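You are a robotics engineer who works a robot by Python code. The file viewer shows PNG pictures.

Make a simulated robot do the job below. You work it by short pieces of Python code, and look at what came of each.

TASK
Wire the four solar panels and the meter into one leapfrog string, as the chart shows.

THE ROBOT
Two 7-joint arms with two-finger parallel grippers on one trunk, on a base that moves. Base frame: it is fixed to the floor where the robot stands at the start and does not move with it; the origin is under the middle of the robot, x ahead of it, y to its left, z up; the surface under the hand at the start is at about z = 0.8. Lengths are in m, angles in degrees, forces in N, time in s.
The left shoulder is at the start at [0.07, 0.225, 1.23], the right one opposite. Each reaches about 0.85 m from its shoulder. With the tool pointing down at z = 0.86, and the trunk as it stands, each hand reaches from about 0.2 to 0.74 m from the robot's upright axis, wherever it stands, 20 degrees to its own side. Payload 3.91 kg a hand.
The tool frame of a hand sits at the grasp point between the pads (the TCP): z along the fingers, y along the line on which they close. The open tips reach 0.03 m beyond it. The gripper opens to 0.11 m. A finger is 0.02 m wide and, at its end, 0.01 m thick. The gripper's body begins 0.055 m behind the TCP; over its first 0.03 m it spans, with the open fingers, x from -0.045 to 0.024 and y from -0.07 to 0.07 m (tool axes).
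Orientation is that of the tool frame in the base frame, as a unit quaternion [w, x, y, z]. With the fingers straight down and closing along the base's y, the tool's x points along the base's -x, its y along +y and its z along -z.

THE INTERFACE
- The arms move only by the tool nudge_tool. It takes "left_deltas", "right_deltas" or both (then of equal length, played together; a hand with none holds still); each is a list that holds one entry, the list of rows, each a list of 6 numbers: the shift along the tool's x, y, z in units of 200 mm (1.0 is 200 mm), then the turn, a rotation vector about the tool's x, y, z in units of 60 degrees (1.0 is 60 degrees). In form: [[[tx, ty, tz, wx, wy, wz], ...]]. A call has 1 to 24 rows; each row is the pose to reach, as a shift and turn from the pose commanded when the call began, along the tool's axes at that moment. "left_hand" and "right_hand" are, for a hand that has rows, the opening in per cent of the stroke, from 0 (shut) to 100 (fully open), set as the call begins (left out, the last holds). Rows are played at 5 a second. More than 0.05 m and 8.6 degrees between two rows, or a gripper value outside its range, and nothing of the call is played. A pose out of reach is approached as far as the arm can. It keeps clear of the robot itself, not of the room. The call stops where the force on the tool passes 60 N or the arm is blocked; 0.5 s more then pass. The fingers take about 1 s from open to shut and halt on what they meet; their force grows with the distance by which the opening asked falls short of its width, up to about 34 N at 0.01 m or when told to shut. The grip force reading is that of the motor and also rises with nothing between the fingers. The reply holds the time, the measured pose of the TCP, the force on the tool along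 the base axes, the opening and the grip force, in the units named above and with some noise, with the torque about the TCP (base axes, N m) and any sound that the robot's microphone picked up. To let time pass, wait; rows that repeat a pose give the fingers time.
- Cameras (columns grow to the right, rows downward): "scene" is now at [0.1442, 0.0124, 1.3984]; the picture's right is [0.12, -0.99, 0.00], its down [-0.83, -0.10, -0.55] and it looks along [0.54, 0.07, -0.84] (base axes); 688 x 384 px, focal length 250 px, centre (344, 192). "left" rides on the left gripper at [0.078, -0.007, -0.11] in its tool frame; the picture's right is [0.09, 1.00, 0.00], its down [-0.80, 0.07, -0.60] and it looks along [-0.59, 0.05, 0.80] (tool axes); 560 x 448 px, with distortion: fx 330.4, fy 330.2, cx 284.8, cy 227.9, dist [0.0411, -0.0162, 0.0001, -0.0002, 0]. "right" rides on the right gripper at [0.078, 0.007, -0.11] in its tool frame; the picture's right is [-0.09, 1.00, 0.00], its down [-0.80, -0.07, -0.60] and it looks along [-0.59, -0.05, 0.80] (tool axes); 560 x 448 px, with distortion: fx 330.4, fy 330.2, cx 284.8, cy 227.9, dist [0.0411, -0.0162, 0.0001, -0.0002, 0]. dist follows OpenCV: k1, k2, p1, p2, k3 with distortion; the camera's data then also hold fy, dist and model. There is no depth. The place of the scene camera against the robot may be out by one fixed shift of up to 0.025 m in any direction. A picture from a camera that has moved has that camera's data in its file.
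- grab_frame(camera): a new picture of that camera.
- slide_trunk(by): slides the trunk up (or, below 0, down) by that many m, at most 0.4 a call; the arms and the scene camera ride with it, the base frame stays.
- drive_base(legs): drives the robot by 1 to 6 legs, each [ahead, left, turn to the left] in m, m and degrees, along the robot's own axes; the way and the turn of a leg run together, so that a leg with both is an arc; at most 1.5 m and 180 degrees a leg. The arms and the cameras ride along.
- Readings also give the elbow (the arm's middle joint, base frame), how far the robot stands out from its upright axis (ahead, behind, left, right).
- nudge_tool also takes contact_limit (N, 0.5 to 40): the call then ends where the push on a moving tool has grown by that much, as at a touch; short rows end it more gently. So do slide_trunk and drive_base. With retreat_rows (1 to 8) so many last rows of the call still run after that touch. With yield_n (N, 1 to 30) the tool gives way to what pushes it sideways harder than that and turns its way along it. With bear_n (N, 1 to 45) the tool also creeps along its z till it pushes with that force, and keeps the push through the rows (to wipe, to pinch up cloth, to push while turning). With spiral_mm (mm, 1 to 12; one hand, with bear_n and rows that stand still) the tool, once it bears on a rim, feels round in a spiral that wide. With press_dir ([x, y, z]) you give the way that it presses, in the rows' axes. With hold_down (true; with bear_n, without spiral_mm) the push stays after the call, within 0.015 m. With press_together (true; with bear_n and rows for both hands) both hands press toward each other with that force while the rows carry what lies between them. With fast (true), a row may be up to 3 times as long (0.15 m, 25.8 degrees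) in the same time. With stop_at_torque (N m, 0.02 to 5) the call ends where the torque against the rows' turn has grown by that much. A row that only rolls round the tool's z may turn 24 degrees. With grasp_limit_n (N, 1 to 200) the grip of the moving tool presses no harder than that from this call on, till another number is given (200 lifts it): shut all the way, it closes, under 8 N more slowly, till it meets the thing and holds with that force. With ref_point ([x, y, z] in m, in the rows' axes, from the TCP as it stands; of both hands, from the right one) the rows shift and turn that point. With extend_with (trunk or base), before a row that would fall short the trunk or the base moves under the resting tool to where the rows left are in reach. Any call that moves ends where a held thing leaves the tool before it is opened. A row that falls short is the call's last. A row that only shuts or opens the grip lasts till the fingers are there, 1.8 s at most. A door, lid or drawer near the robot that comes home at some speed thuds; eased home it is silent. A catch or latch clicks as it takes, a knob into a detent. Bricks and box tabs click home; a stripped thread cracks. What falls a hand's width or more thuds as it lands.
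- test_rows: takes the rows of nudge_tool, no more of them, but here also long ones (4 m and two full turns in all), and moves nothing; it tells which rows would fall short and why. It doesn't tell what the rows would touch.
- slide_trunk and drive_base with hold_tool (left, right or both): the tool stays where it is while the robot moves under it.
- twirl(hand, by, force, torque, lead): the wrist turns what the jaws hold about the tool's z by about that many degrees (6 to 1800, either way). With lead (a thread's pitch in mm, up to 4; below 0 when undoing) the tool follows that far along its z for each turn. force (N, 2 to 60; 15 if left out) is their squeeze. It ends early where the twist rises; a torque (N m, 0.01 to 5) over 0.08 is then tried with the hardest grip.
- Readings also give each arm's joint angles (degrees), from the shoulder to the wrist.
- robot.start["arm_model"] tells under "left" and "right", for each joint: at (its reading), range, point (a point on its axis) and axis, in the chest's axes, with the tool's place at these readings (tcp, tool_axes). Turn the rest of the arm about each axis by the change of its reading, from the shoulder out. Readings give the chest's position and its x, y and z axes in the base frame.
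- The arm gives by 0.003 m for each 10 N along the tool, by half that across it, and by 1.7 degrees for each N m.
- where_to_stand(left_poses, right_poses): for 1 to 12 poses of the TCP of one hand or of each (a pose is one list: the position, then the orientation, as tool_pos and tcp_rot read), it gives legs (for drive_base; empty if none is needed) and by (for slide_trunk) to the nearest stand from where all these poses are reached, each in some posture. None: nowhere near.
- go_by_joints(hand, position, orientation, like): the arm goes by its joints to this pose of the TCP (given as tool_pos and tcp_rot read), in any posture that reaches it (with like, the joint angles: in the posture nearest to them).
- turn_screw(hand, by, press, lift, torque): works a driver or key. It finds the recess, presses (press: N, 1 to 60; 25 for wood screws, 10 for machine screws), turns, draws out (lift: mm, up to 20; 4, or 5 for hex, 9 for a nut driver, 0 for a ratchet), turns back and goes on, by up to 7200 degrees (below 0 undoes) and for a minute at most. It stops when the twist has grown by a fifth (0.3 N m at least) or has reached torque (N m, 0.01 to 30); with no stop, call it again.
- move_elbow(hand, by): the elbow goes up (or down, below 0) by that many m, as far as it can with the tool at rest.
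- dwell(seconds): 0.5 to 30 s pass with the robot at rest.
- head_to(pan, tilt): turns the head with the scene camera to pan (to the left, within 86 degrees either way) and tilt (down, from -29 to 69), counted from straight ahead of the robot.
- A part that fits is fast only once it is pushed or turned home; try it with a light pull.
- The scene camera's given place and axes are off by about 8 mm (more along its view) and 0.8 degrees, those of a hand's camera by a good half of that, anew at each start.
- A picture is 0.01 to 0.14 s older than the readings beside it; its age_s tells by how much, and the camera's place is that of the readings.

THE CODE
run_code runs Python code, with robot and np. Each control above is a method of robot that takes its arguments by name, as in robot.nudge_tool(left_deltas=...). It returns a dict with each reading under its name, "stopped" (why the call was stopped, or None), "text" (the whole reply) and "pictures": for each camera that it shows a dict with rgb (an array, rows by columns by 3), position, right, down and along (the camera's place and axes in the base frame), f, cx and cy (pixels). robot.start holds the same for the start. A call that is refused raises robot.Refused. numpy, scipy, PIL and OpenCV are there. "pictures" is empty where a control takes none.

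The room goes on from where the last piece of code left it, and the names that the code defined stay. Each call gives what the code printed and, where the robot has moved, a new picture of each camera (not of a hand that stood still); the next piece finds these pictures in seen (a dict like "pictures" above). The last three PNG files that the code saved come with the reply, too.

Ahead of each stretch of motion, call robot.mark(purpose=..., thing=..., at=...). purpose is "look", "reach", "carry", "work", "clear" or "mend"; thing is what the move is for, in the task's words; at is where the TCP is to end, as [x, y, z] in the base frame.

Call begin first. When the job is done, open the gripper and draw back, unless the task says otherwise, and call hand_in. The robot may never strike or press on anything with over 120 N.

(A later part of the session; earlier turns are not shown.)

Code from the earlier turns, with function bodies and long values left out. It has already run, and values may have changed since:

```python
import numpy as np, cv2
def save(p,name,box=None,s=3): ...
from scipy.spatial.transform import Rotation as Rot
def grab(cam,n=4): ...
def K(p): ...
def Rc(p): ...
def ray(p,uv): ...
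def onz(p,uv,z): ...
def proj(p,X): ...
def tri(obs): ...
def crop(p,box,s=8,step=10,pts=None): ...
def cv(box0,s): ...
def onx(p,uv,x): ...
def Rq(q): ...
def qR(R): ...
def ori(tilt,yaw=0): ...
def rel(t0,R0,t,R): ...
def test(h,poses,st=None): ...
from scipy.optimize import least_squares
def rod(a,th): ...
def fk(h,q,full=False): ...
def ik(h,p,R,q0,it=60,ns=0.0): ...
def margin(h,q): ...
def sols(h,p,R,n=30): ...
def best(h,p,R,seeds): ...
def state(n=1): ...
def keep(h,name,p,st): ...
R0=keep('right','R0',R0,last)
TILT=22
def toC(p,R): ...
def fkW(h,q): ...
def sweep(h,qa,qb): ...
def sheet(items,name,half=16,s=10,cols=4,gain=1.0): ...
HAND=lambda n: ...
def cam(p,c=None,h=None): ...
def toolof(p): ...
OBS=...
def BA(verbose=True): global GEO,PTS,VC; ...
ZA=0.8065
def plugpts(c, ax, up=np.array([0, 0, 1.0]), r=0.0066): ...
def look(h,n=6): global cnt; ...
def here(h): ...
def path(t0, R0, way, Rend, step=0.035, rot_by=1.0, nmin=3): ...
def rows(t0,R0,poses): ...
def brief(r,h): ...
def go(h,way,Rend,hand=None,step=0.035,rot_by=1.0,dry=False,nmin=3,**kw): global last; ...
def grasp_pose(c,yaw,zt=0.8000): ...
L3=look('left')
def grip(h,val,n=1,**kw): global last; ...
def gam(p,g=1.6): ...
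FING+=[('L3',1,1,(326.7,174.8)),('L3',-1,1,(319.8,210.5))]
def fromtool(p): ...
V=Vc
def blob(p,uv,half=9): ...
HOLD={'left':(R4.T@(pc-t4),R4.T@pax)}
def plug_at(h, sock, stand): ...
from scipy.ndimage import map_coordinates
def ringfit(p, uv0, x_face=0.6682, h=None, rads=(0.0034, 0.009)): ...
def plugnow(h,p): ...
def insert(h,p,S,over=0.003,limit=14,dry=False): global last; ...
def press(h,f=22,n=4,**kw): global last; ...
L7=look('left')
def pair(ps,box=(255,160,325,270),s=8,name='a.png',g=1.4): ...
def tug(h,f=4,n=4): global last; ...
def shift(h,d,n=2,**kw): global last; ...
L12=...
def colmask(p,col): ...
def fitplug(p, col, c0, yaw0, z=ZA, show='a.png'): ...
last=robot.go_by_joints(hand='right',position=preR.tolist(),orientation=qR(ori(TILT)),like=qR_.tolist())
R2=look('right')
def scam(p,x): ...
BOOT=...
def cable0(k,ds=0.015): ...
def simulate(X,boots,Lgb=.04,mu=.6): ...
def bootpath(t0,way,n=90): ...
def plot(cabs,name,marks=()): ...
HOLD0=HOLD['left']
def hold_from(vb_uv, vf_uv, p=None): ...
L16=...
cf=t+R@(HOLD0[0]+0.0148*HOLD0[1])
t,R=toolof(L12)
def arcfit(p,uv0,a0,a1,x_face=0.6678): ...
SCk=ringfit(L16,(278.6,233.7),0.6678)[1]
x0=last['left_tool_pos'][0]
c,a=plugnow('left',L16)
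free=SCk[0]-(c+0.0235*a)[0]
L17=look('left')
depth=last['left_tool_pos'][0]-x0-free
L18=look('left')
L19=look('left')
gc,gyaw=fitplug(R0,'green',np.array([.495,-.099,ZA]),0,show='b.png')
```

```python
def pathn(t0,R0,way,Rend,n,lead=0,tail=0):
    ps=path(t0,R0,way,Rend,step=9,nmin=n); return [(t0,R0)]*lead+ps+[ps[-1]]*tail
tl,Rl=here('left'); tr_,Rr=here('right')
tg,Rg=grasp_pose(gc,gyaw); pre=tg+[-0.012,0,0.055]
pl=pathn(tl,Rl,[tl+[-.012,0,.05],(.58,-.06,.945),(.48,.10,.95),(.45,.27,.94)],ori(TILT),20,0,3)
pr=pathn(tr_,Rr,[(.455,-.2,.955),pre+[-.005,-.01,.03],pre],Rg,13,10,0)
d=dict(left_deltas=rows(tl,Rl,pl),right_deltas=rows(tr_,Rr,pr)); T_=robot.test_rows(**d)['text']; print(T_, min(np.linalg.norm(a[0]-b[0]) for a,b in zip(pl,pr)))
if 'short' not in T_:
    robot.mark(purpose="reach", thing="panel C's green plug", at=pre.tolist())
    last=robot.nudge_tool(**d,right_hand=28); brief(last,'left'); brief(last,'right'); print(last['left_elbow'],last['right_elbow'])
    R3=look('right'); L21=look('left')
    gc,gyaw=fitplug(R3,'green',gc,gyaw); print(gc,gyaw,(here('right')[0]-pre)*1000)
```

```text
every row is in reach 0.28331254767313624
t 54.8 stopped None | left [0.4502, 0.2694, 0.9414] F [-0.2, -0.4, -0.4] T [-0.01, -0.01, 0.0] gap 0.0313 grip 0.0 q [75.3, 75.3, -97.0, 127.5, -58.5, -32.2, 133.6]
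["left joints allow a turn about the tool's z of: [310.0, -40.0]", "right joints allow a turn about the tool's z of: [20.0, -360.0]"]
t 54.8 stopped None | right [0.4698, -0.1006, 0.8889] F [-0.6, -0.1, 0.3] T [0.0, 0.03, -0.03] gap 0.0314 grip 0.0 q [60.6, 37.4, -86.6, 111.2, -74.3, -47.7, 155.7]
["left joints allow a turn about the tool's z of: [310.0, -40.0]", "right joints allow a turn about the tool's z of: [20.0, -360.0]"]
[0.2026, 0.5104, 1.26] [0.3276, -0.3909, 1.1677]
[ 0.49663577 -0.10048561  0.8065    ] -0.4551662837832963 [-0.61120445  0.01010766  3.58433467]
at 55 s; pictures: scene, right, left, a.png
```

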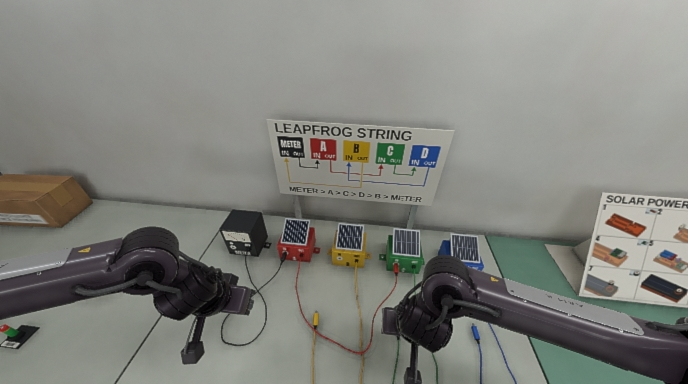

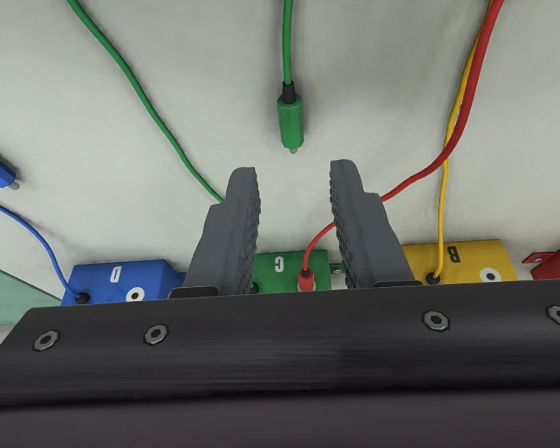

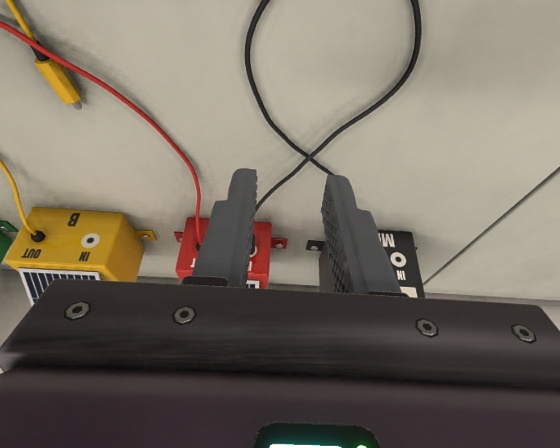

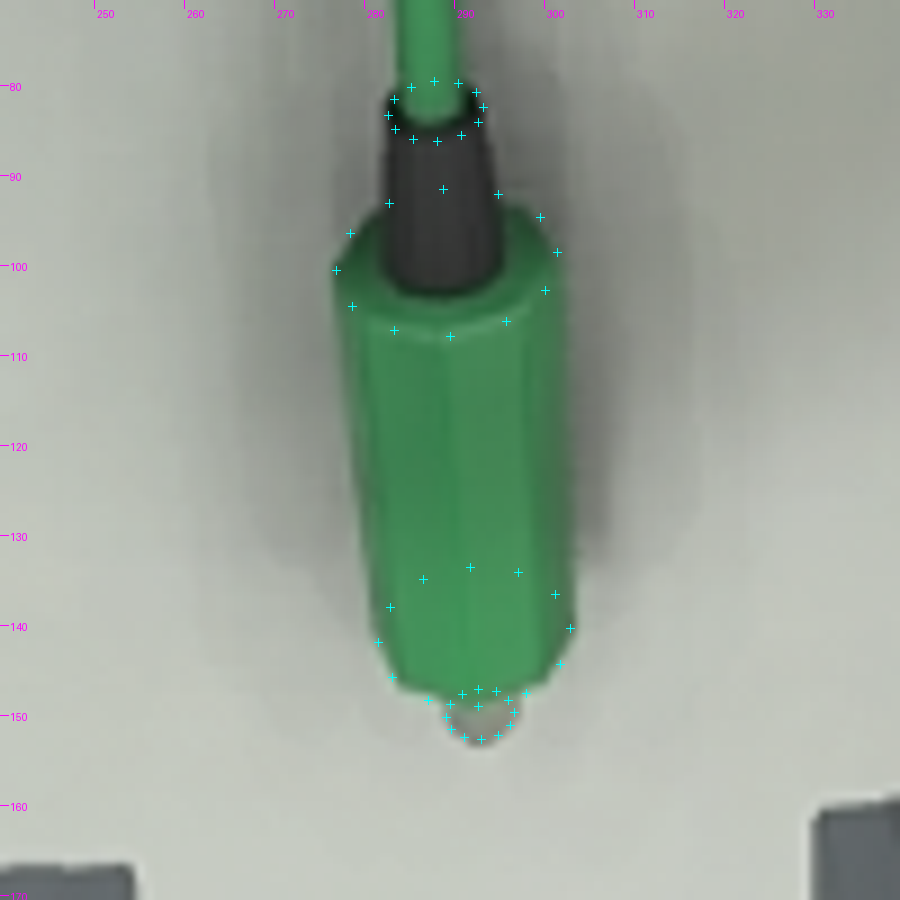

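```python
OBS['gboot']['R3']=(287.7,82.7)
for nm,p,uv in (('Bs',R3,(490,277)),('Ds',R3,(135.5,295)),('Bs',L21,(90,240)),('Ms',L21,(398,260))):
    f=ringfit(p,uv); print(nm,p['name'],f[0].round(2),f[1].round(4),f[2].round(5),f[3])
    if min(f[3])>40: OBS[nm][p['name']]=tuple(f[0])
OBS['Cs']={'R1':(284.34,244.12),'L16':(278.9,233.8)}
FING+=[('R3',1,1,(330.2,160.7)),('R3',1,-1,(254.3,167.0))]
BA()
for k,p in V.items():
    if k[0]=='R': print(k,((toolof(p)[0]-p['t'])*1000).round(1))
gc,gyaw=fitplug(R3,'green',gc,gyaw,show=None); print(gc,gyaw)
crop(gam(L21,1.2),(0,0,130,125),8).save('a.png')
S4=grab('scene',5); crop(S4,(270,240,420,384),7).save('b.png')
```

```text
Bs R3 [490.06 276.13] [0.6682 0.072  0.8401] [0.00344 0.00897] [62, 59]
Ds R3 [134.63 295.37] [ 0.6682 -0.2679  0.84  ] [0.00337 0.00903] [67, 61]
Bs L21 [ 89.96 239.98] [0.6682 0.0711 0.8384] [0.00336 0.00897] [72, 72]
Ms L21 [397.84 258.93] [0.6682 0.4118 0.8384] [0.00336 0.00903] [72, 72]
Ms [0.6669 0.4108 0.8397] {'L0': 0.0, 'L1': 0.1, 'L2': 0.1, 'L13': 0.1, 'L21': 0.2}
MscrR [0.7172 0.3225 0.8047] {'L0': 0.2, 'L1': 0.1, 'L2': 0.1}
AscrL [0.7176 0.2768 0.8047] {'L0': 0.1, 'L1': 0.1, 'L2': 0.1}
kboot [0.4697 0.4057 0.8069] {'L0': 0.2, 'L1': 0.2, 'L2': 0.1, 'L3': 0.0}
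rboot [0.4993 0.2437 0.8069] {'L0': 0.3, 'L1': 0.2, 'L2': 0.2, 'R1': 0.0, 'L13': 0.1}
kvb [0.4808 0.4043 0.8122] {'L2': 0.2, 'L3': 0.1}
kvf [0.5099 0.4021 0.8129] {'L2': 0.2, 'L3': 0.1}
Ds [ 0.6682 -0.2692  0.8384] {'R0': 0.2, 'R1': 0.1, 'R2': 0.2, 'R3': 0.4}
Cs [ 0.6671 -0.0992  0.8401] {'R1': 0.0, 'L16': 0.0}
Bs [0.6673 0.0711 0.8396] {'R1': 0.3, 'L1': 0.1, 'L13': 0.1, 'R3': 0.1, 'L21': 0.1}
As [0.6675 0.2407 0.8393] {'L0': 0.1, 'L1': 0.0, 'L5': 0.0}
bboot [ 0.4857 -0.2967  0.805 ] {'R0': 0.0, 'R1': 0.2, 'R2': 0.1}
gboot [ 0.4709 -0.1007  0.8057] {'R0': 0.3, 'R1': 0.1, 'R3': 0.0}
fing L0 [-0.1 -0.4]; fing L0 [0.  0.3]; fing L0 [0.  0.4]; fing L0 [-0.2 -0. ]; fing R0 [-0.1 -0.3]; fing R0 [0.2 0.3]; fing R0 [0.  0.2]; fing R0 [-0.1 -0.1]; fing L3 [-0.2  0.1]; fing L3 [ 0.6 -1.4]; fing R3 [-0.2  0.3]; fing R3 [ 0.2 -0.2]; 
{'left': array([-1.8 , -3.11,  0.93, -0.07,  0.05,  0.34]), 'right': array([-3.41, -1.44,  9.05, -0.36, -0.18, -0.18])} [0.0095 0.0295 0.0007] 15.6
R0 [ 0.2  0.4 -0.5]
R1 [-0.1 -0.8 -0.1]
R2 [ 0.6 -1.  -1. ]
R3 [0.5 0.3 2.2]
[ 0.4964863  -0.10046969  0.8065    ] -0.4942096714091517
at 55 s; pictures: a.png, b.png
```

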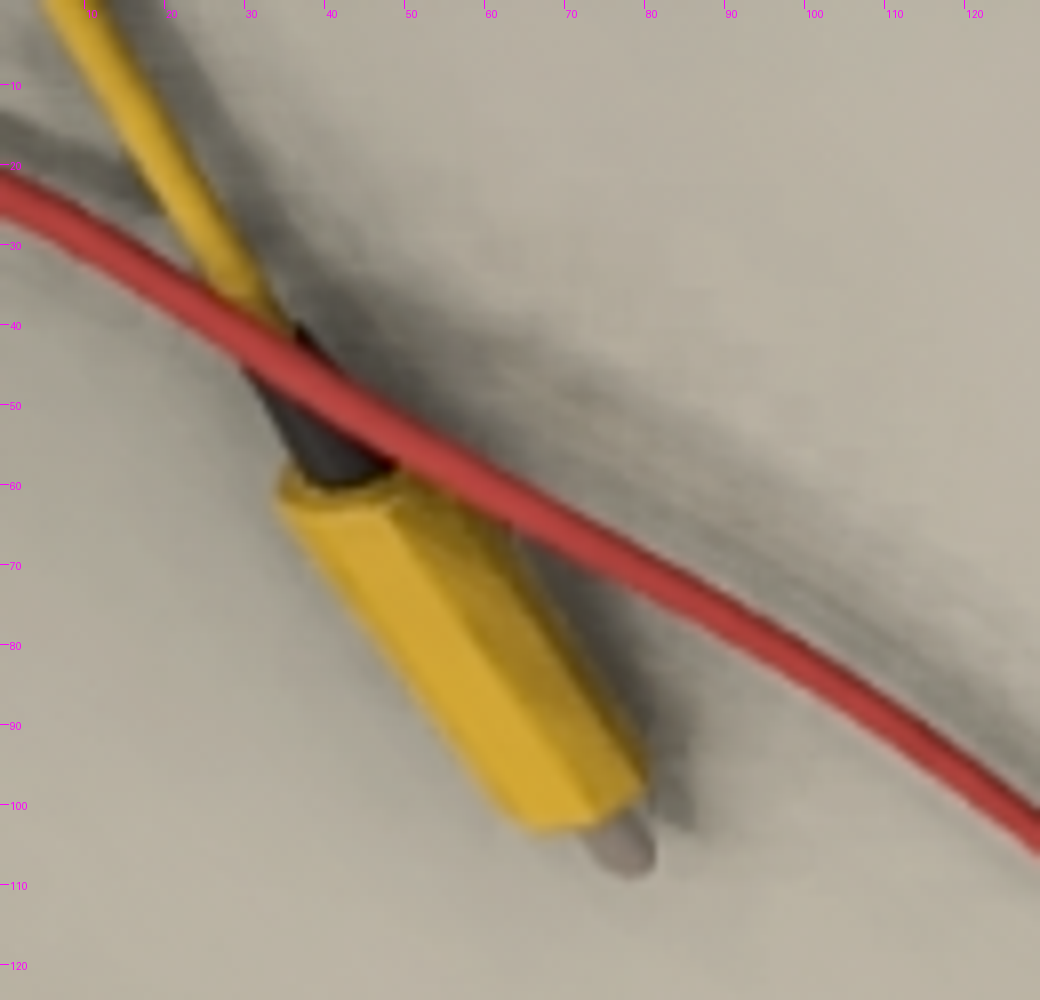

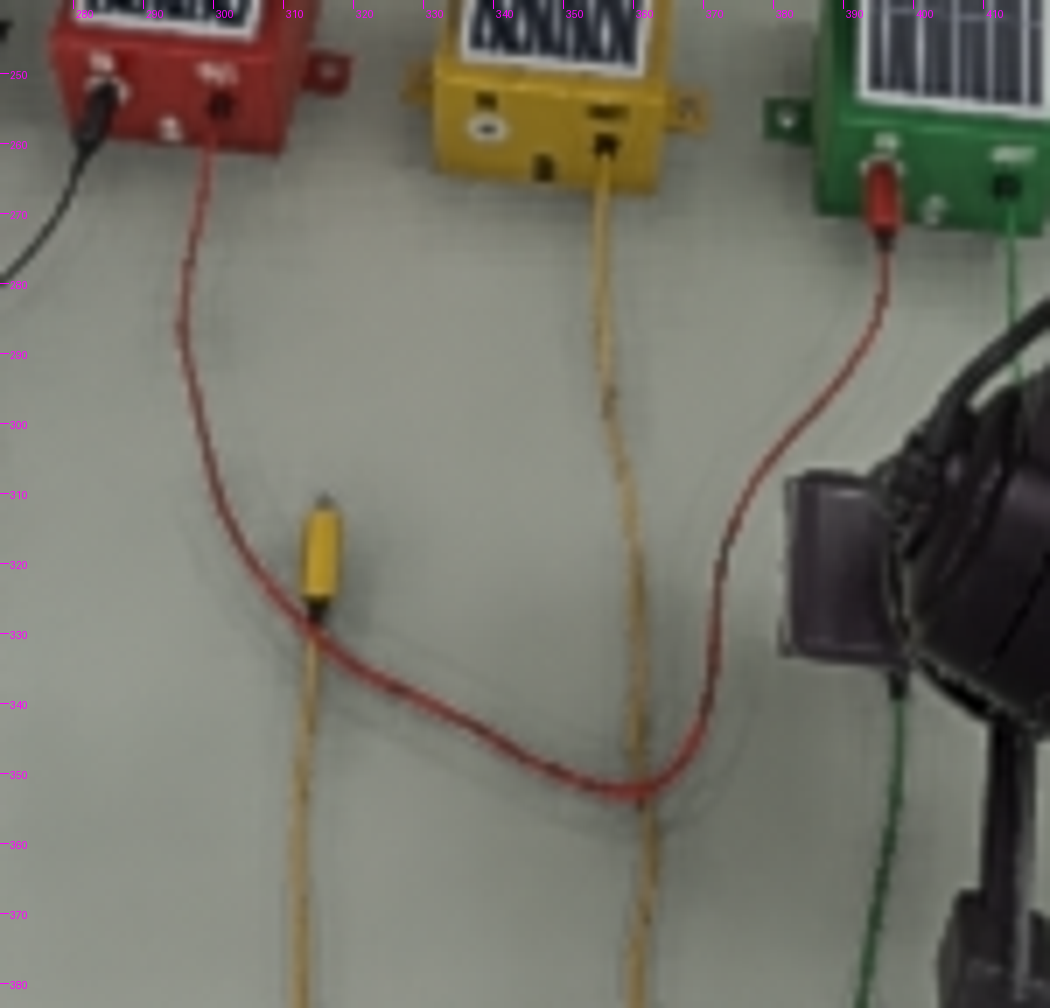

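```python
tg,Rg=grasp_pose(gc-[.0005,0,0],gyaw,0.8002)
robot.mark(purpose="reach", thing="panel C's green plug", at=tg.tolist())
go('right',[tg+[-0.001,0,0.025],tg],Rg,step=0.018)
R4=look('right'); g2,y2=fitplug(R4,'green',gc,gyaw); t,R=toolof(R4); off=R.T@(g2-t); print(g2,y2,off*1000)
if abs(off[1])<0.003 and abs(off[0]+0.002)<0.003 and abs(last['right_contact_force'][2])<5:
    grip('right',0); R5=look('right'); pair([R4,R5],(255,135,330,230),9,'b.png')
```

```text
t 56.3 stopped None | right [0.4839, -0.1008, 0.831] F [-0.7, -0.7, 4.2] T [0.04, 0.0, 0.0] gap 0.0311 grip 0.0 q [57.1, 36.3, -91.5, 102.0, -58.3, -48.8, 142.4]
["right joints allow a turn about the tool's z of: [200.0, -350.0]"]
  err mm [-0.2 -0.3  0.4] deg [ 0.07 -0.06 -0.11]
[ 0.49737798 -0.10068981  0.8065    ] -0.45848686396221666 [-1.91710711  0.12235525 29.5202073 ]
t 57.1 stopped None | right [0.485, -0.1, 0.8316] F [0.5, 2.2, 3.9] T [0.07, 0.03, -0.01] gap 0.0124 grip 34.3 q [57.1, 36.2, -91.5, 102.0, -58.1, -48.8, 142.3]
["right joints allow a turn about the tool's z of: [200.0, -350.0]"]
at 57 s; pictures: scene, right, a.png, b.png
```

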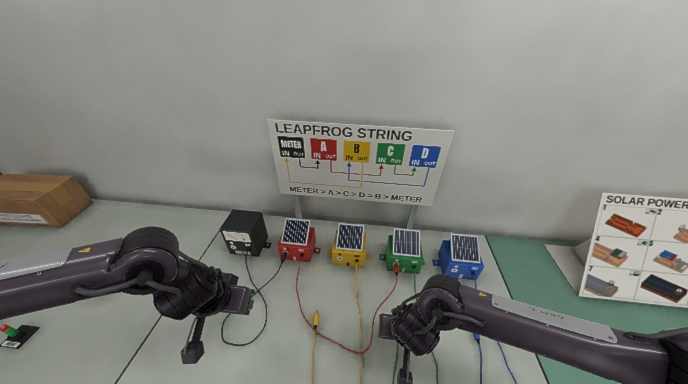

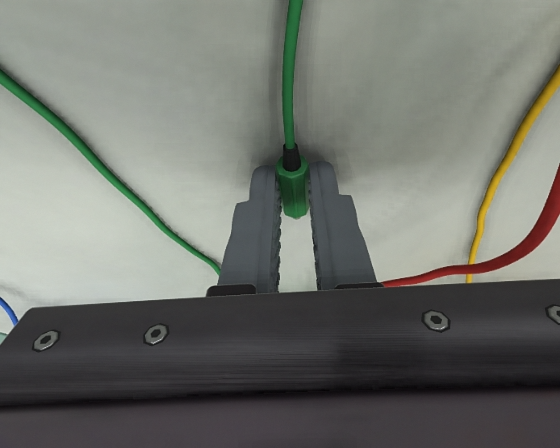

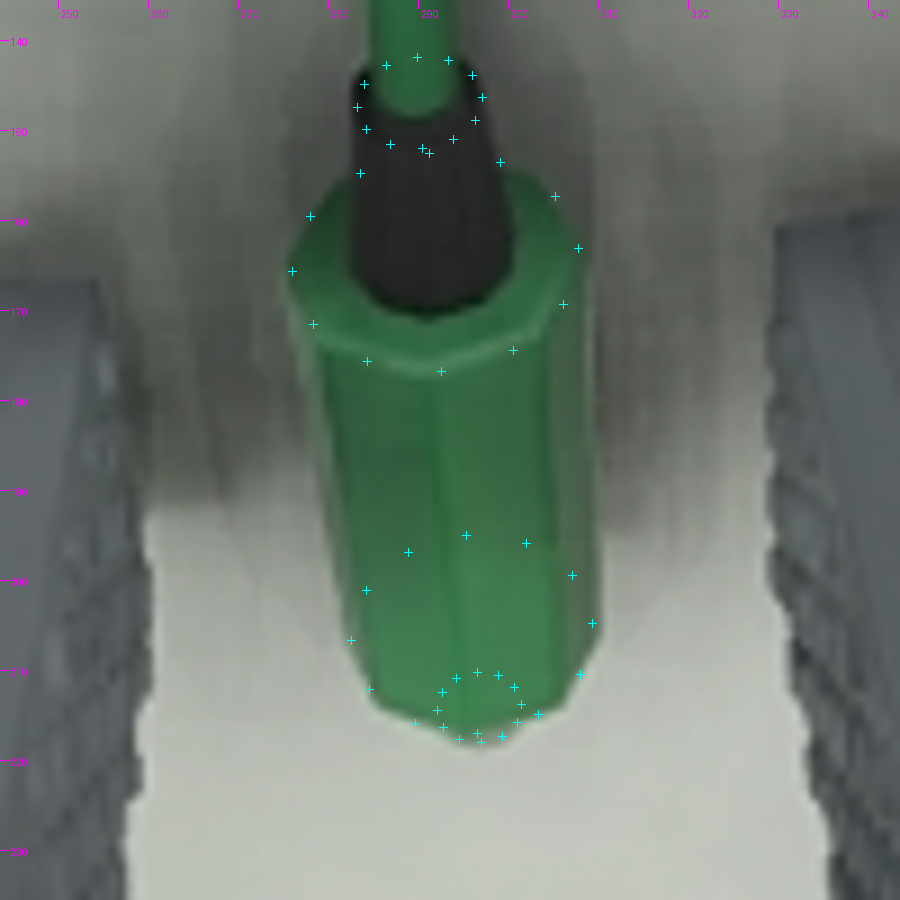

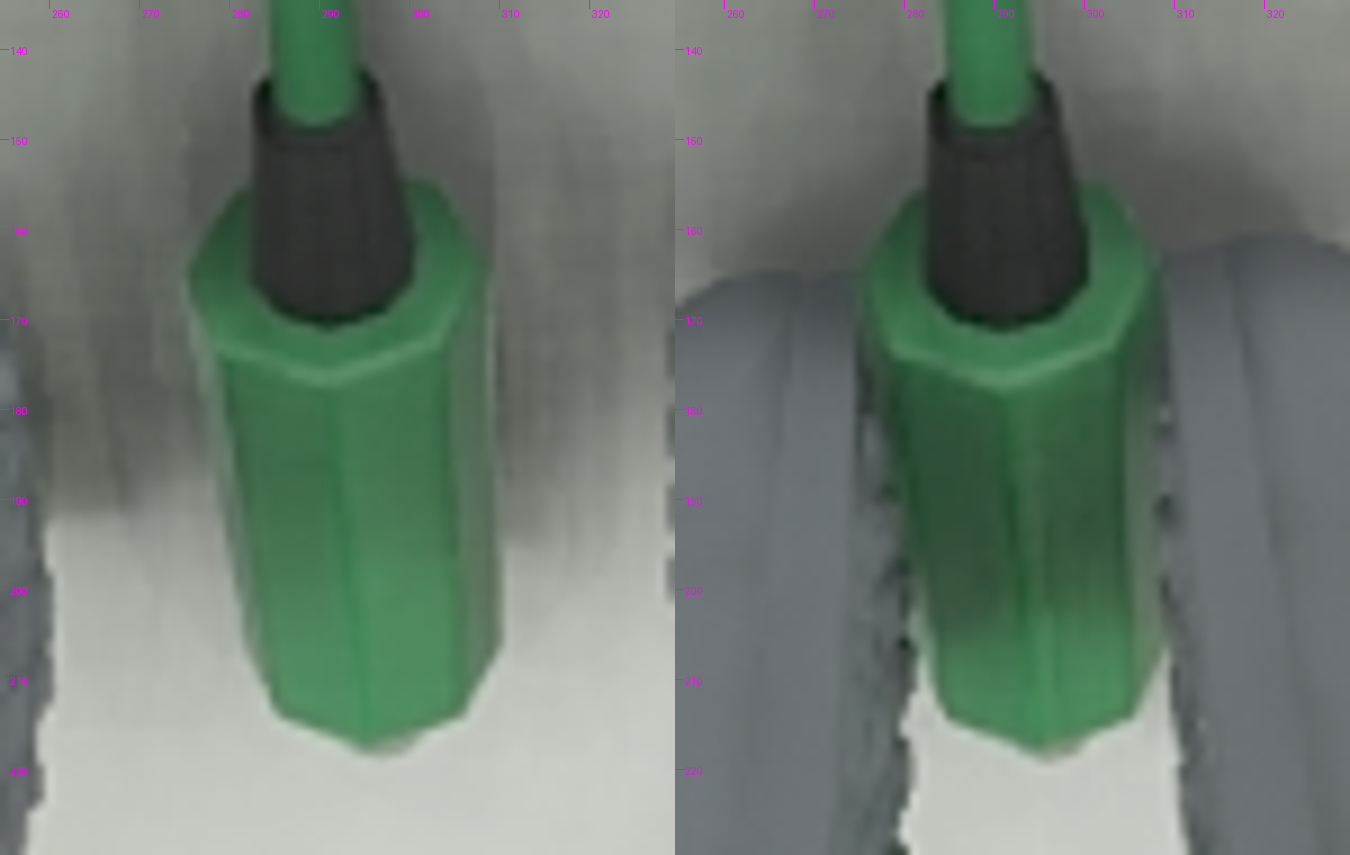

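```python
def octfit(p,back,front,zprior=None):
    # back/front: {vertex index: pixel}; index 0 = tool's +y side ... 2 = top ... 4 = -y side
    c=cam(p); t,R=toolof(p)
    def pts(x,r=RAD,hl=HL):
        a=Rot.from_euler('zy',[x[3],x[4]]).as_matrix(); ax=R@ori(TILT).T@a@[1,0,0]; s=np.cross([0,0,1],ax); s/=np.linalg.norm(s); u=np.cross(ax,s)
        f=lambda d,k:x[:3]+d*ax+r*(np.cos(k*np.pi/4+x[5])*s+np.sin(k*np.pi/4+x[5])*u)
        return ax,np.array([f(-hl,k) for k in back]+[f(hl,k) for k in front])
    uv=np.array(list(back.values())+list(front.values()))
    def res(x): return np.r_[(proj(c,pts(x)[1])-uv).ravel()/.4,x[4]/.012,[] if zprior is None else (x[2]-zprior[0])/zprior[1]]
    s=least_squares(res,np.r_[t+R@[-.002,0,.0295],0,0,0],x_scale=[1e-3]*3+[.02]*3); x=s.x
    return R.T@(x[:3]-t),R.T@pts(x)[0],x,np.abs(s.fun[:2*len(uv)]).max()*.4
RAD,HL=.0066,.01465
l9=lambda X,Y:(255+X/9-.5,140+Y/9-.5); r9=lambda X,Y:(255+X/9-.5,135+Y/9-.5)
print('L3',octfit(L3,{4:l9(213,277),3:l9(243,355),2:l9(340,390),1:l9(442,372),0:l9(489,315)},{3:l9(200,690),2:l9(284,737),1:l9(376,716)}),toolof(L3)[1].T@((PTS['kvb']+PTS['kvf'])/2-[0,0,.0063]-toolof(L3)[0]))
print('R4',octfit(R4,{4:r9(188,280),3:r9(222,348),2:r9(327,380),1:r9(440,343),0:r9(489,265)},{3:r9(277,715),2:r9(372,750),1:r9(465,714),0:r9(503,640)}))
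o=octfit(R5,{4:r9(187,283),3:r9(222,353),2:r9(328,385),1:r9(437,347),0:r9(487,268)},{3:r9(272,718),2:r9(372,754),1:r9(458,717),0:r9(495,645)},(.8082,.0007)); print('R5',o)
g0=[.485,-.1,.832]; ge=[(.59,-.269,.865),(.642,-.269,.865)]
cabs=[]
for Lg,c in ((.06,'black'),(.08,'purple')):
    cabs.append((simulate(cable0('g'),bootpath(g0,[(.487,-.10,.89),(.55,-.12,.905),(.585,-.26,.89)]+ge),Lg,.4),c))
for Lg,c in ((.06,'green'),(.08,'cyan')):
    cabs.append((simulate(cable0('g'),bootpath(g0,[(.48,-.10,.95),(.47,-.17,1.0),(.55,-.26,.92)]+ge),Lg,.4),c))
plot(cabs+[(cable0('b'),'blue')],'a.png',[BOOT['b']])
```

```text
L3 (array([0.00023452, 0.00013169, 0.02692644]), array([-0.92838235, -0.00497889,  0.37159308]), array([ 0.49462015,  0.40367911,  0.80658114, -0.00497891, -0.0032431 ,  0.06373773]), np.float64(0.7638948631206404)) [-0.00037609 -0.00026677  0.0275311 ]
R4 (array([0.00086967, 0.00027196, 0.02464202]), array([-0.9256474 ,  0.00774533,  0.37830795]), array([ 0.49296516, -0.10049751,  0.80997496,  0.00774541,  0.00400753,  0.07433499]), np.float64(1.0536545604646221))
R5 (array([-0.00002875,  0.00004507,  0.02580907]), array([-0.92816118,  0.00053975,  0.37217809]), array([ 0.49403873, -0.09910386,  0.80873411,  0.00053975, -0.00261778,  0.06408622]), np.float64(0.8123255420498481))
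at 57 s; pictures: a.png
```

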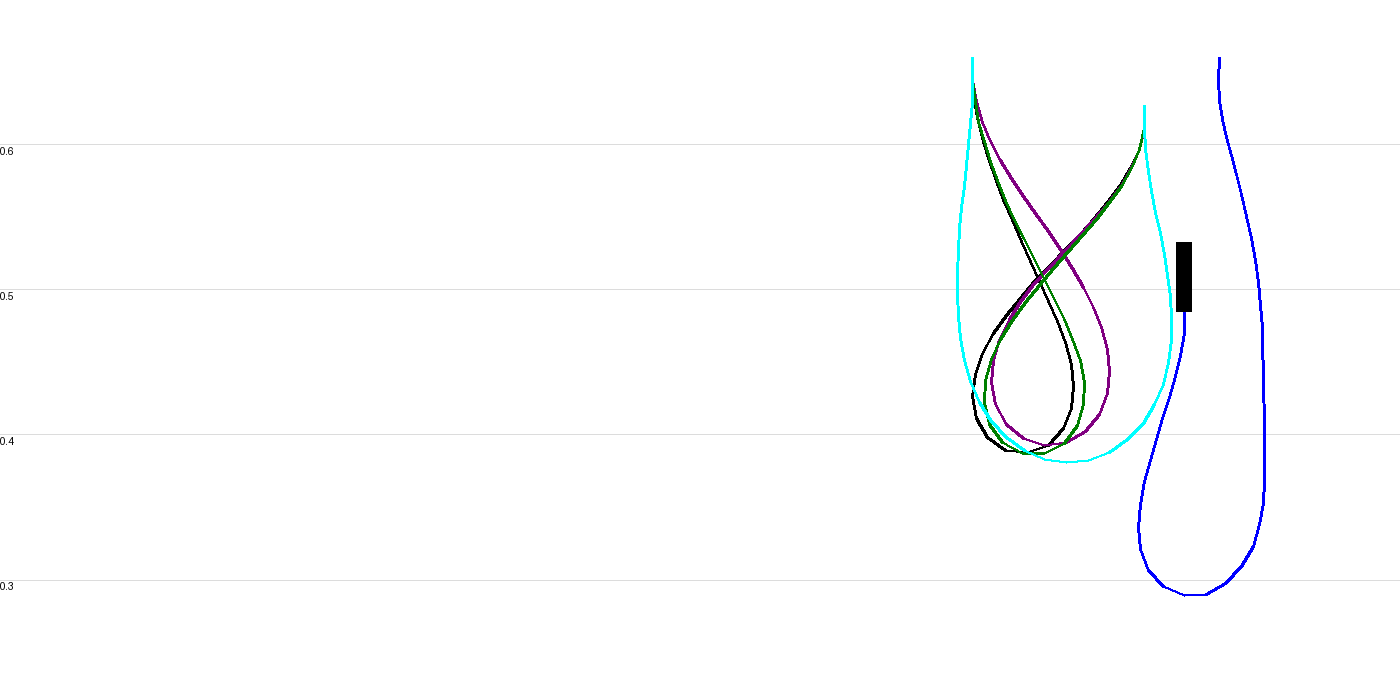

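```python
RAD,HL=.00675,.015
o=octfit(R5,{4:r9(187,283),3:r9(222,353),2:r9(328,385),1:r9(437,347),0:r9(487,268)},{3:r9(272,718),2:r9(372,754),1:r9(458,717),0:r9(495,645)}); print(o)
HOLD['right']=(o[0],o[1])
SD=np.array([0.6678,-0.2692,0.8393])
te,Re=plug_at('right',SD,0.015); print(te,Rot.from_matrix(Re@ori(TILT).T).as_rotvec(degrees=True))
robot.mark(purpose="carry", thing="panel C's green plug to IN of panel D", at=te.tolist())
r=go('right',[(.487,-.102,.89),(.555,-.13,.91),(.585,-.26,.895),te-[.02,0,0],te],Re,step=0.03)
if r:
    R6=look('right'); crop(gam(R6,1.2),(240,135,350,290),7,10,proj(cam(R6),SD)).save('a.png')
    print(ringfit(R6,proj(cam(R6),SD),0.6678))
```

```text
(array([-0.00124027, -0.00001276,  0.02794637]), array([-0.92649727,  0.00007708,  0.37630149]), array([ 0.49596352, -0.09917978,  0.80720812,  0.00007708,  0.00182868,  0.06356623]), np.float64(0.836084313077464))
[ 0.61763463 -0.26918634  0.86472552] [ 0.         -0.10477552 -0.00441641]
t 60.3 stopped None | right [0.6179, -0.2714, 0.8625] F [-0.4, 0.3, -0.9] T [0.0, -0.02, 0.02] gap 0.0123 grip 34.3 q [64.3, 50.2, -86.6, 84.4, -50.7, -25.2, 114.2]
["right joints allow a turn about the tool's z of: [210.0, -310.0]"]
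  err mm [-0.7 -1.8 -2. ] deg [-0.14 -0.1  -0.17]
(array([301.93658607, 234.45627362]), array([ 0.6678    , -0.26915742,  0.83957595]), array([0.00340979, 0.00901173]), [62, 57])
at 60 s; pictures: scene, right, a.png
```

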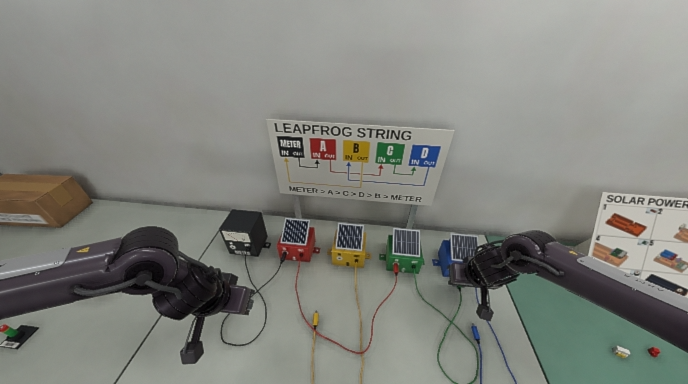

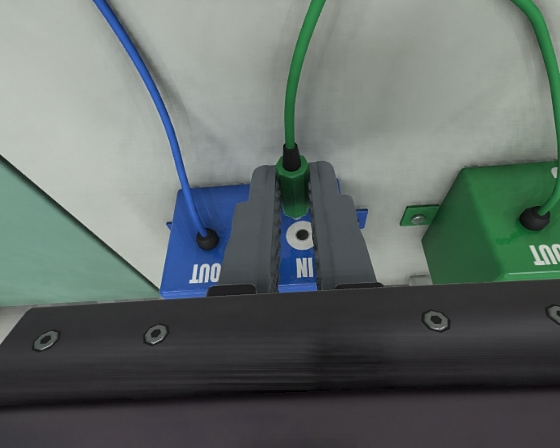

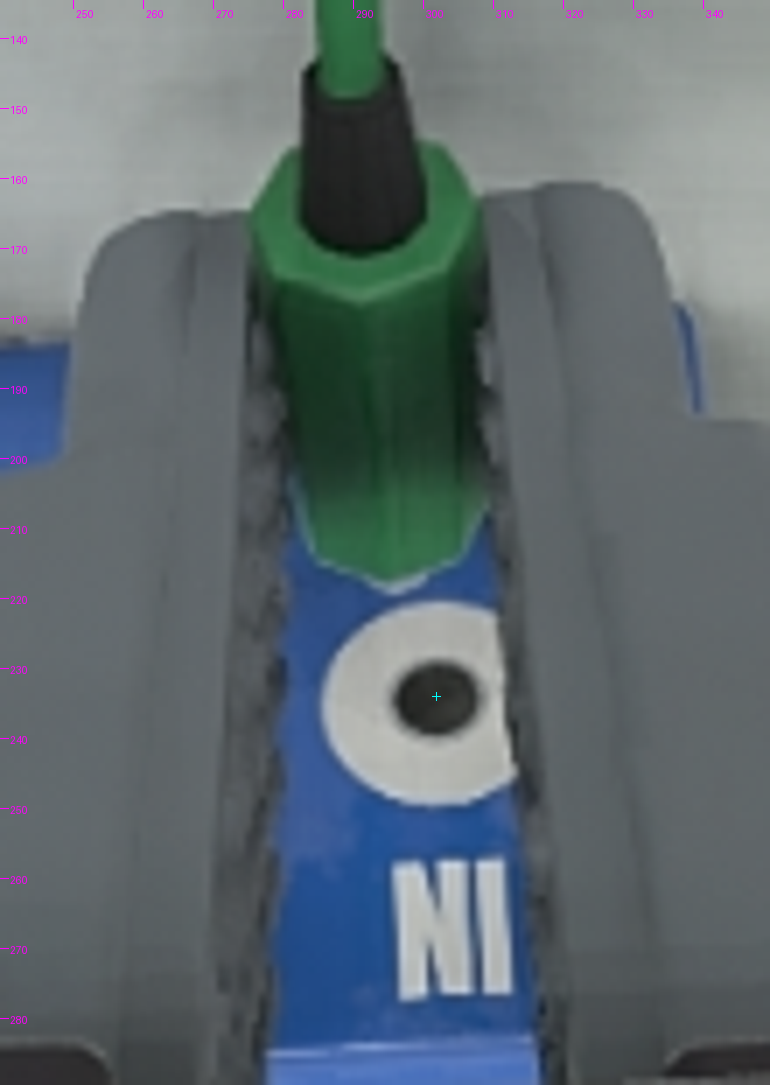

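```python
def plug_in(h,p,S,thing):
    x0=last[h+'_tool_pos'][0]; c,a=plugnow(h,p); free=S[0]-(c+0.0235*a)[0]
    robot.mark(purpose="work", thing=thing, at=plug_at(h,S,-0.009)[0].tolist())
    insert(h,p,S); a=look(h); depth=last[h+'_tool_pos'][0]-x0-free; print('pin depth mm',round(depth*1000,1))
    if depth>0.003: press(h,20,3)
    b=look(h); pair([a,b],(260,150,330,270),7); return a,b
SD=ringfit(R6,proj(cam(R6),SD),0.6678)[1]
R7,R8=plug_in('right',R6,SD,"panel C's green plug into IN of panel D")
```

```text
tip to socket mm [15.6  2.   2.2] axis [ 1.    -0.003  0.002]
t 62.8 stopped None | right [0.6381, -0.2698, 0.8656] F [-12.0, 0.7, 2.7] T [-0.01, 0.22, 0.02] gap 0.0123 grip 33.4 q [65.5, 45.9, -85.7, 77.2, -52.7, -22.7, 112.1]
["right joints allow a turn about the tool's z of: [210.0, -310.0]"]
from seated pose mm [-2.3 -1.1  0.1]
pin depth mm 4.6
t 63.6 stopped None | right [0.6427, -0.2685, 0.8652] F [-15.0, 2.8, 0.6] T [0.06, 0.29, 0.04] gap 0.0123 grip 33.9 q [65.8, 45.0, -85.6, 75.6, -53.0, -22.2, 111.5]
["right joints allow a turn about the tool's z of: [210.0, -310.0]", 'heard: snap']
moved mm cam [4.1 1.4 0. ] tool [ 4.6  1.3 -0.4]
at 64 s; pictures: scene, right, a.png
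```

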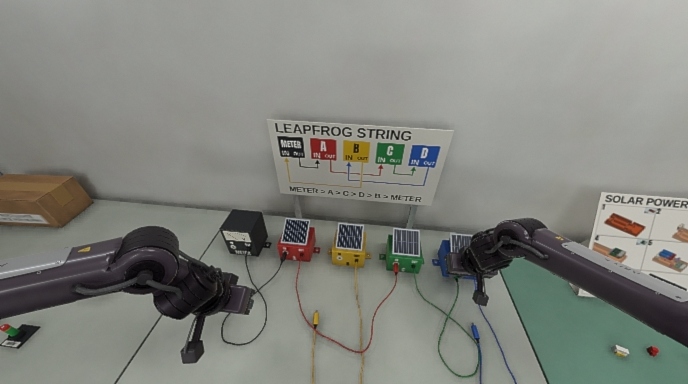

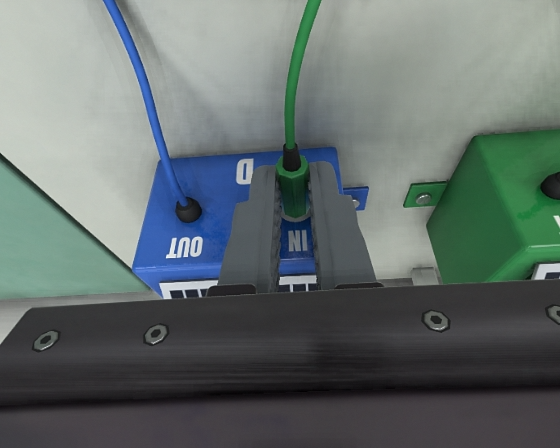

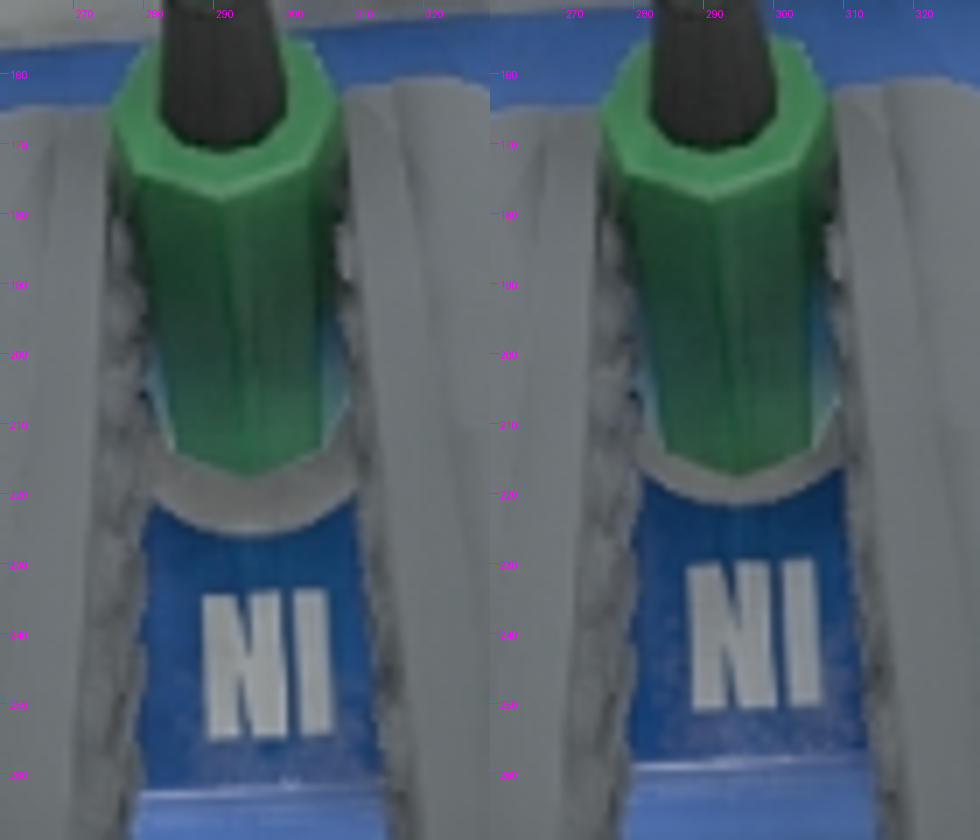

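```python
shift('right',[-0.009,0,0],3)
R9=look('right')
bc,byaw=fitplug(R2,'blue',np.array([.51,-.297,ZA]),0,show=None); print(bc,byaw)
S5=grab('scene',5); crop(S5,(400,250,530,384),7).save('c.png')
if abs(last['right_contact_force'][0])<5.5:
    robot.mark(purpose="clear", thing="panel C's green plug", at=list(last['right_tool_pos']))
    grip('right',22); R10=look('right'); pair([R8,R9,R10],(260,150,330,270),6,'b.png')
    tg,Rg=grasp_pose(bc,byaw); pre=tg+[-0.012,0,0.06]; t0,_=here('right')
    robot.mark(purpose="reach", thing="panel D's blue plug", at=pre.tolist())
    go('right',[t0+[-0.012,0,0.05],[0.55,-0.285,0.935],pre],Rg,step=0.03)
    R11=look('right'); save(R11,'a.png',(150,0,430,300),3.5)
```

```text
t 65.1 stopped None | right [0.6423, -0.2684, 0.8647] F [3.2, 1.1, -3.4] T [0.02, -0.01, 0.03] gap 0.0123 grip 34.1 q [65.2, 46.5, -85.4, 78.3, -51.8, -23.6, 112.2]
["right joints allow a turn about the tool's z of: [210.0, -310.0]"]
[ 0.50975217 -0.29647942  0.8065    ] 1.255367198611497
t 67.0 stopped None | right [0.6426, -0.2682, 0.8649] F [-0.3, 0.6, 0.8] T [0.0, -0.02, -0.02] gap 0.0242 grip 0.1 q [65.2, 46.1, -85.3, 77.6, -51.9, -23.5, 112.0]
["right joints allow a turn about the tool's z of: [210.0, -310.0]"]
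t 69.5 stopped None | right [0.4839, -0.2958, 0.894] F [-0.2, 0.3, -0.2] T [0.02, 0.02, 0.0] gap 0.0242 grip 0.0 q [57.0, 73.5, -83.4, 115.7, -50.3, -31.4, 118.7]
["right joints allow a turn about the tool's z of: [50.0, -290.0]"]
  err mm [-3.1  1.6  1.5] deg [-0.19 -0.06 -0.32]
at 69 s; pictures: scene, right, c.png, b.png, a.png
```

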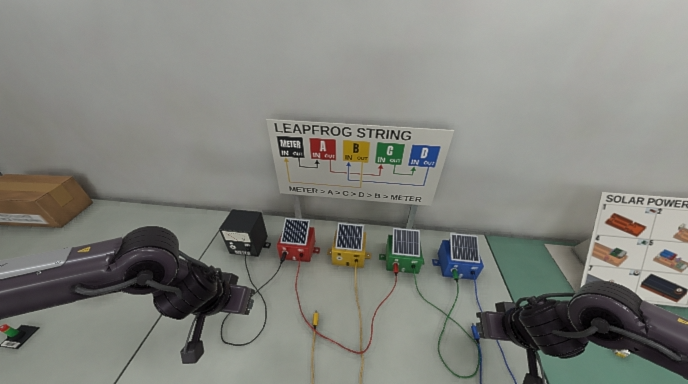

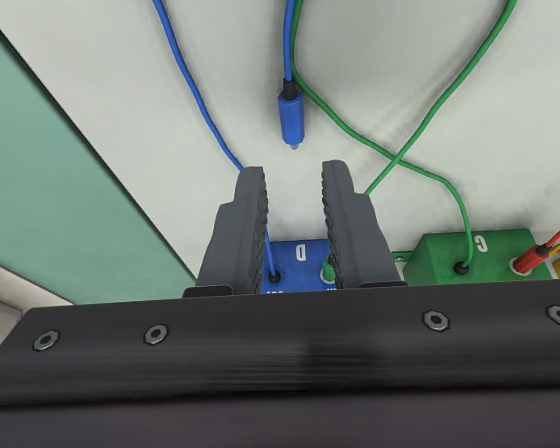

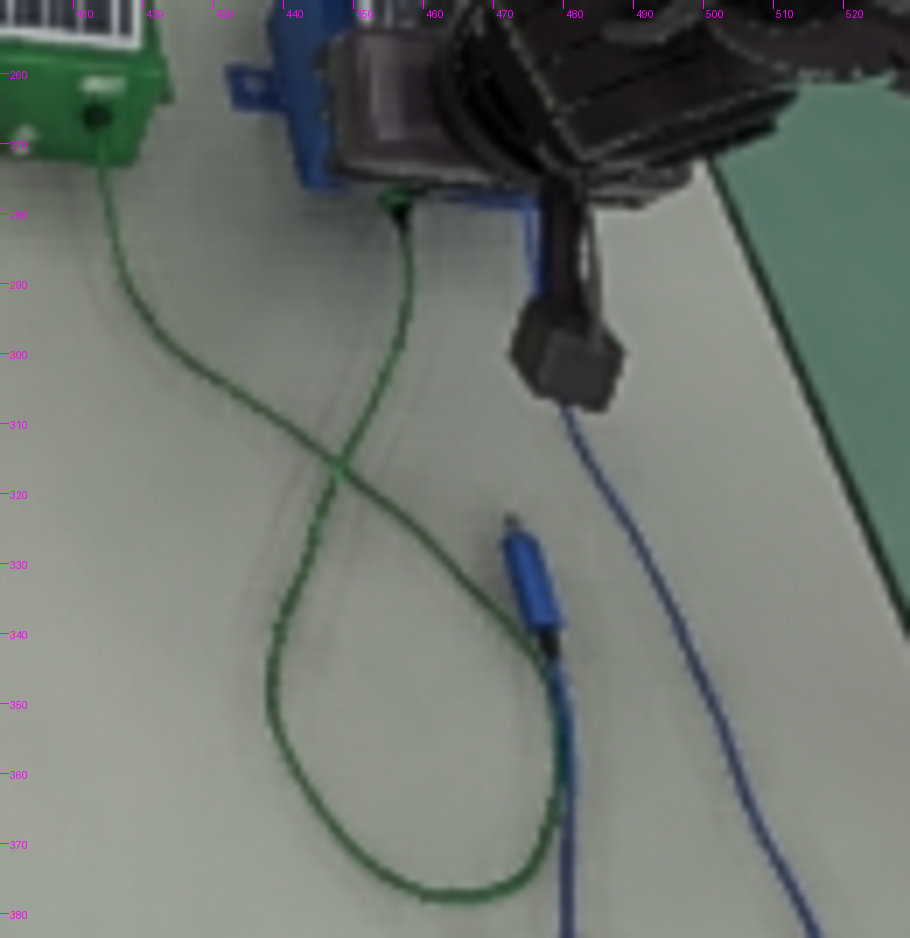

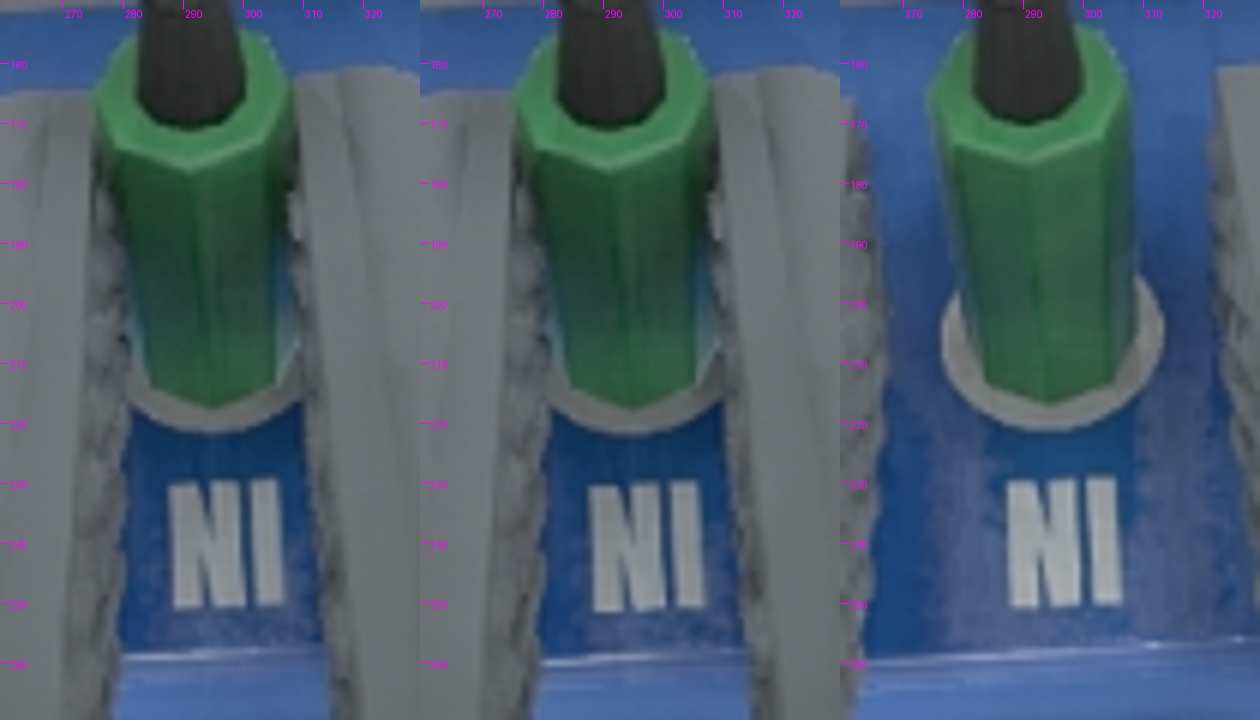

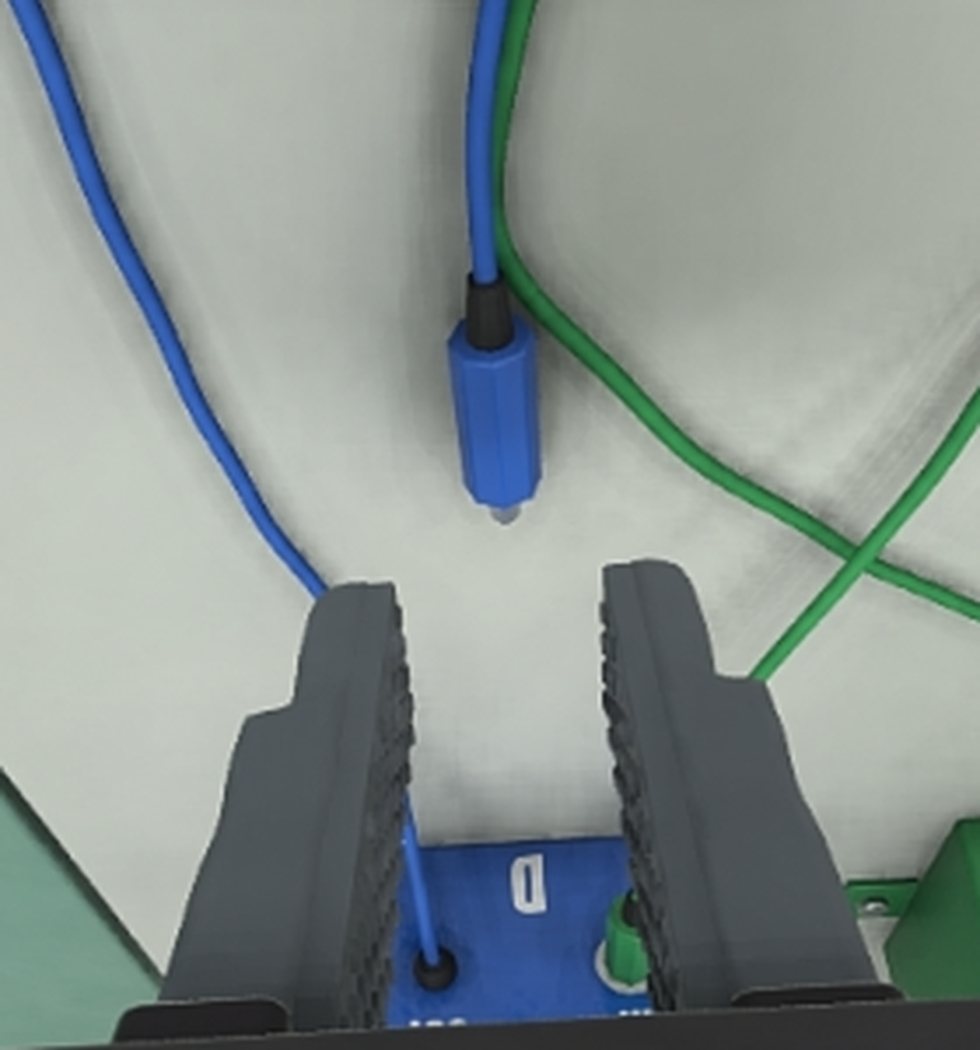

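```python
bc,byaw=fitplug(R11,'blue',bc,byaw,show=None); print(bc,byaw)
c=cam(R11); f=cv((150,0),3.5)
ax=ori(0,byaw)@[-1,0,0]; sd=np.cross([0,0,1],ax)
for X,Y in ((505,255),(525,292),(560,328),(600,366),(640,406),(680,443),(720,474)):
    w=onz(c,f(X,Y),0.802)-bc; print('green lead along,side mm',round(w@ax*1000,1),round(w@sd*1000,1))
def foot(c0,ax,sd,al,so,gap,z=0.801):
    pts=[]
    for sgn in (1,-1):
        for a in np.linspace(-.0093,.0093,7):
            for s in (gap/2,gap/2+.009): pts.append(np.r_[(c0+(al+a)*ax+(so+sgn*s)*sd)[:2],z+(a+.0093)*.404])
    return pts
crop(R11,(255,55,355,165),9,10,proj(c,foot(bc,ax,sd,.002,-.001,.0185))).save('a.png')
```

```text
[ 0.50941713 -0.29456197  0.8065    ] 0.8897922446862692
green lead along,side mm -25.3 2.9
green lead along,side mm -18.9 5.6
green lead along,side mm -12.0 10.9
green lead along,side mm -4.2 17.3
green lead along,side mm 4.6 24.2
green lead along,side mm 13.5 31.5
green lead along,side mm 21.5 39.3
at 69 s; pictures: a.png
```

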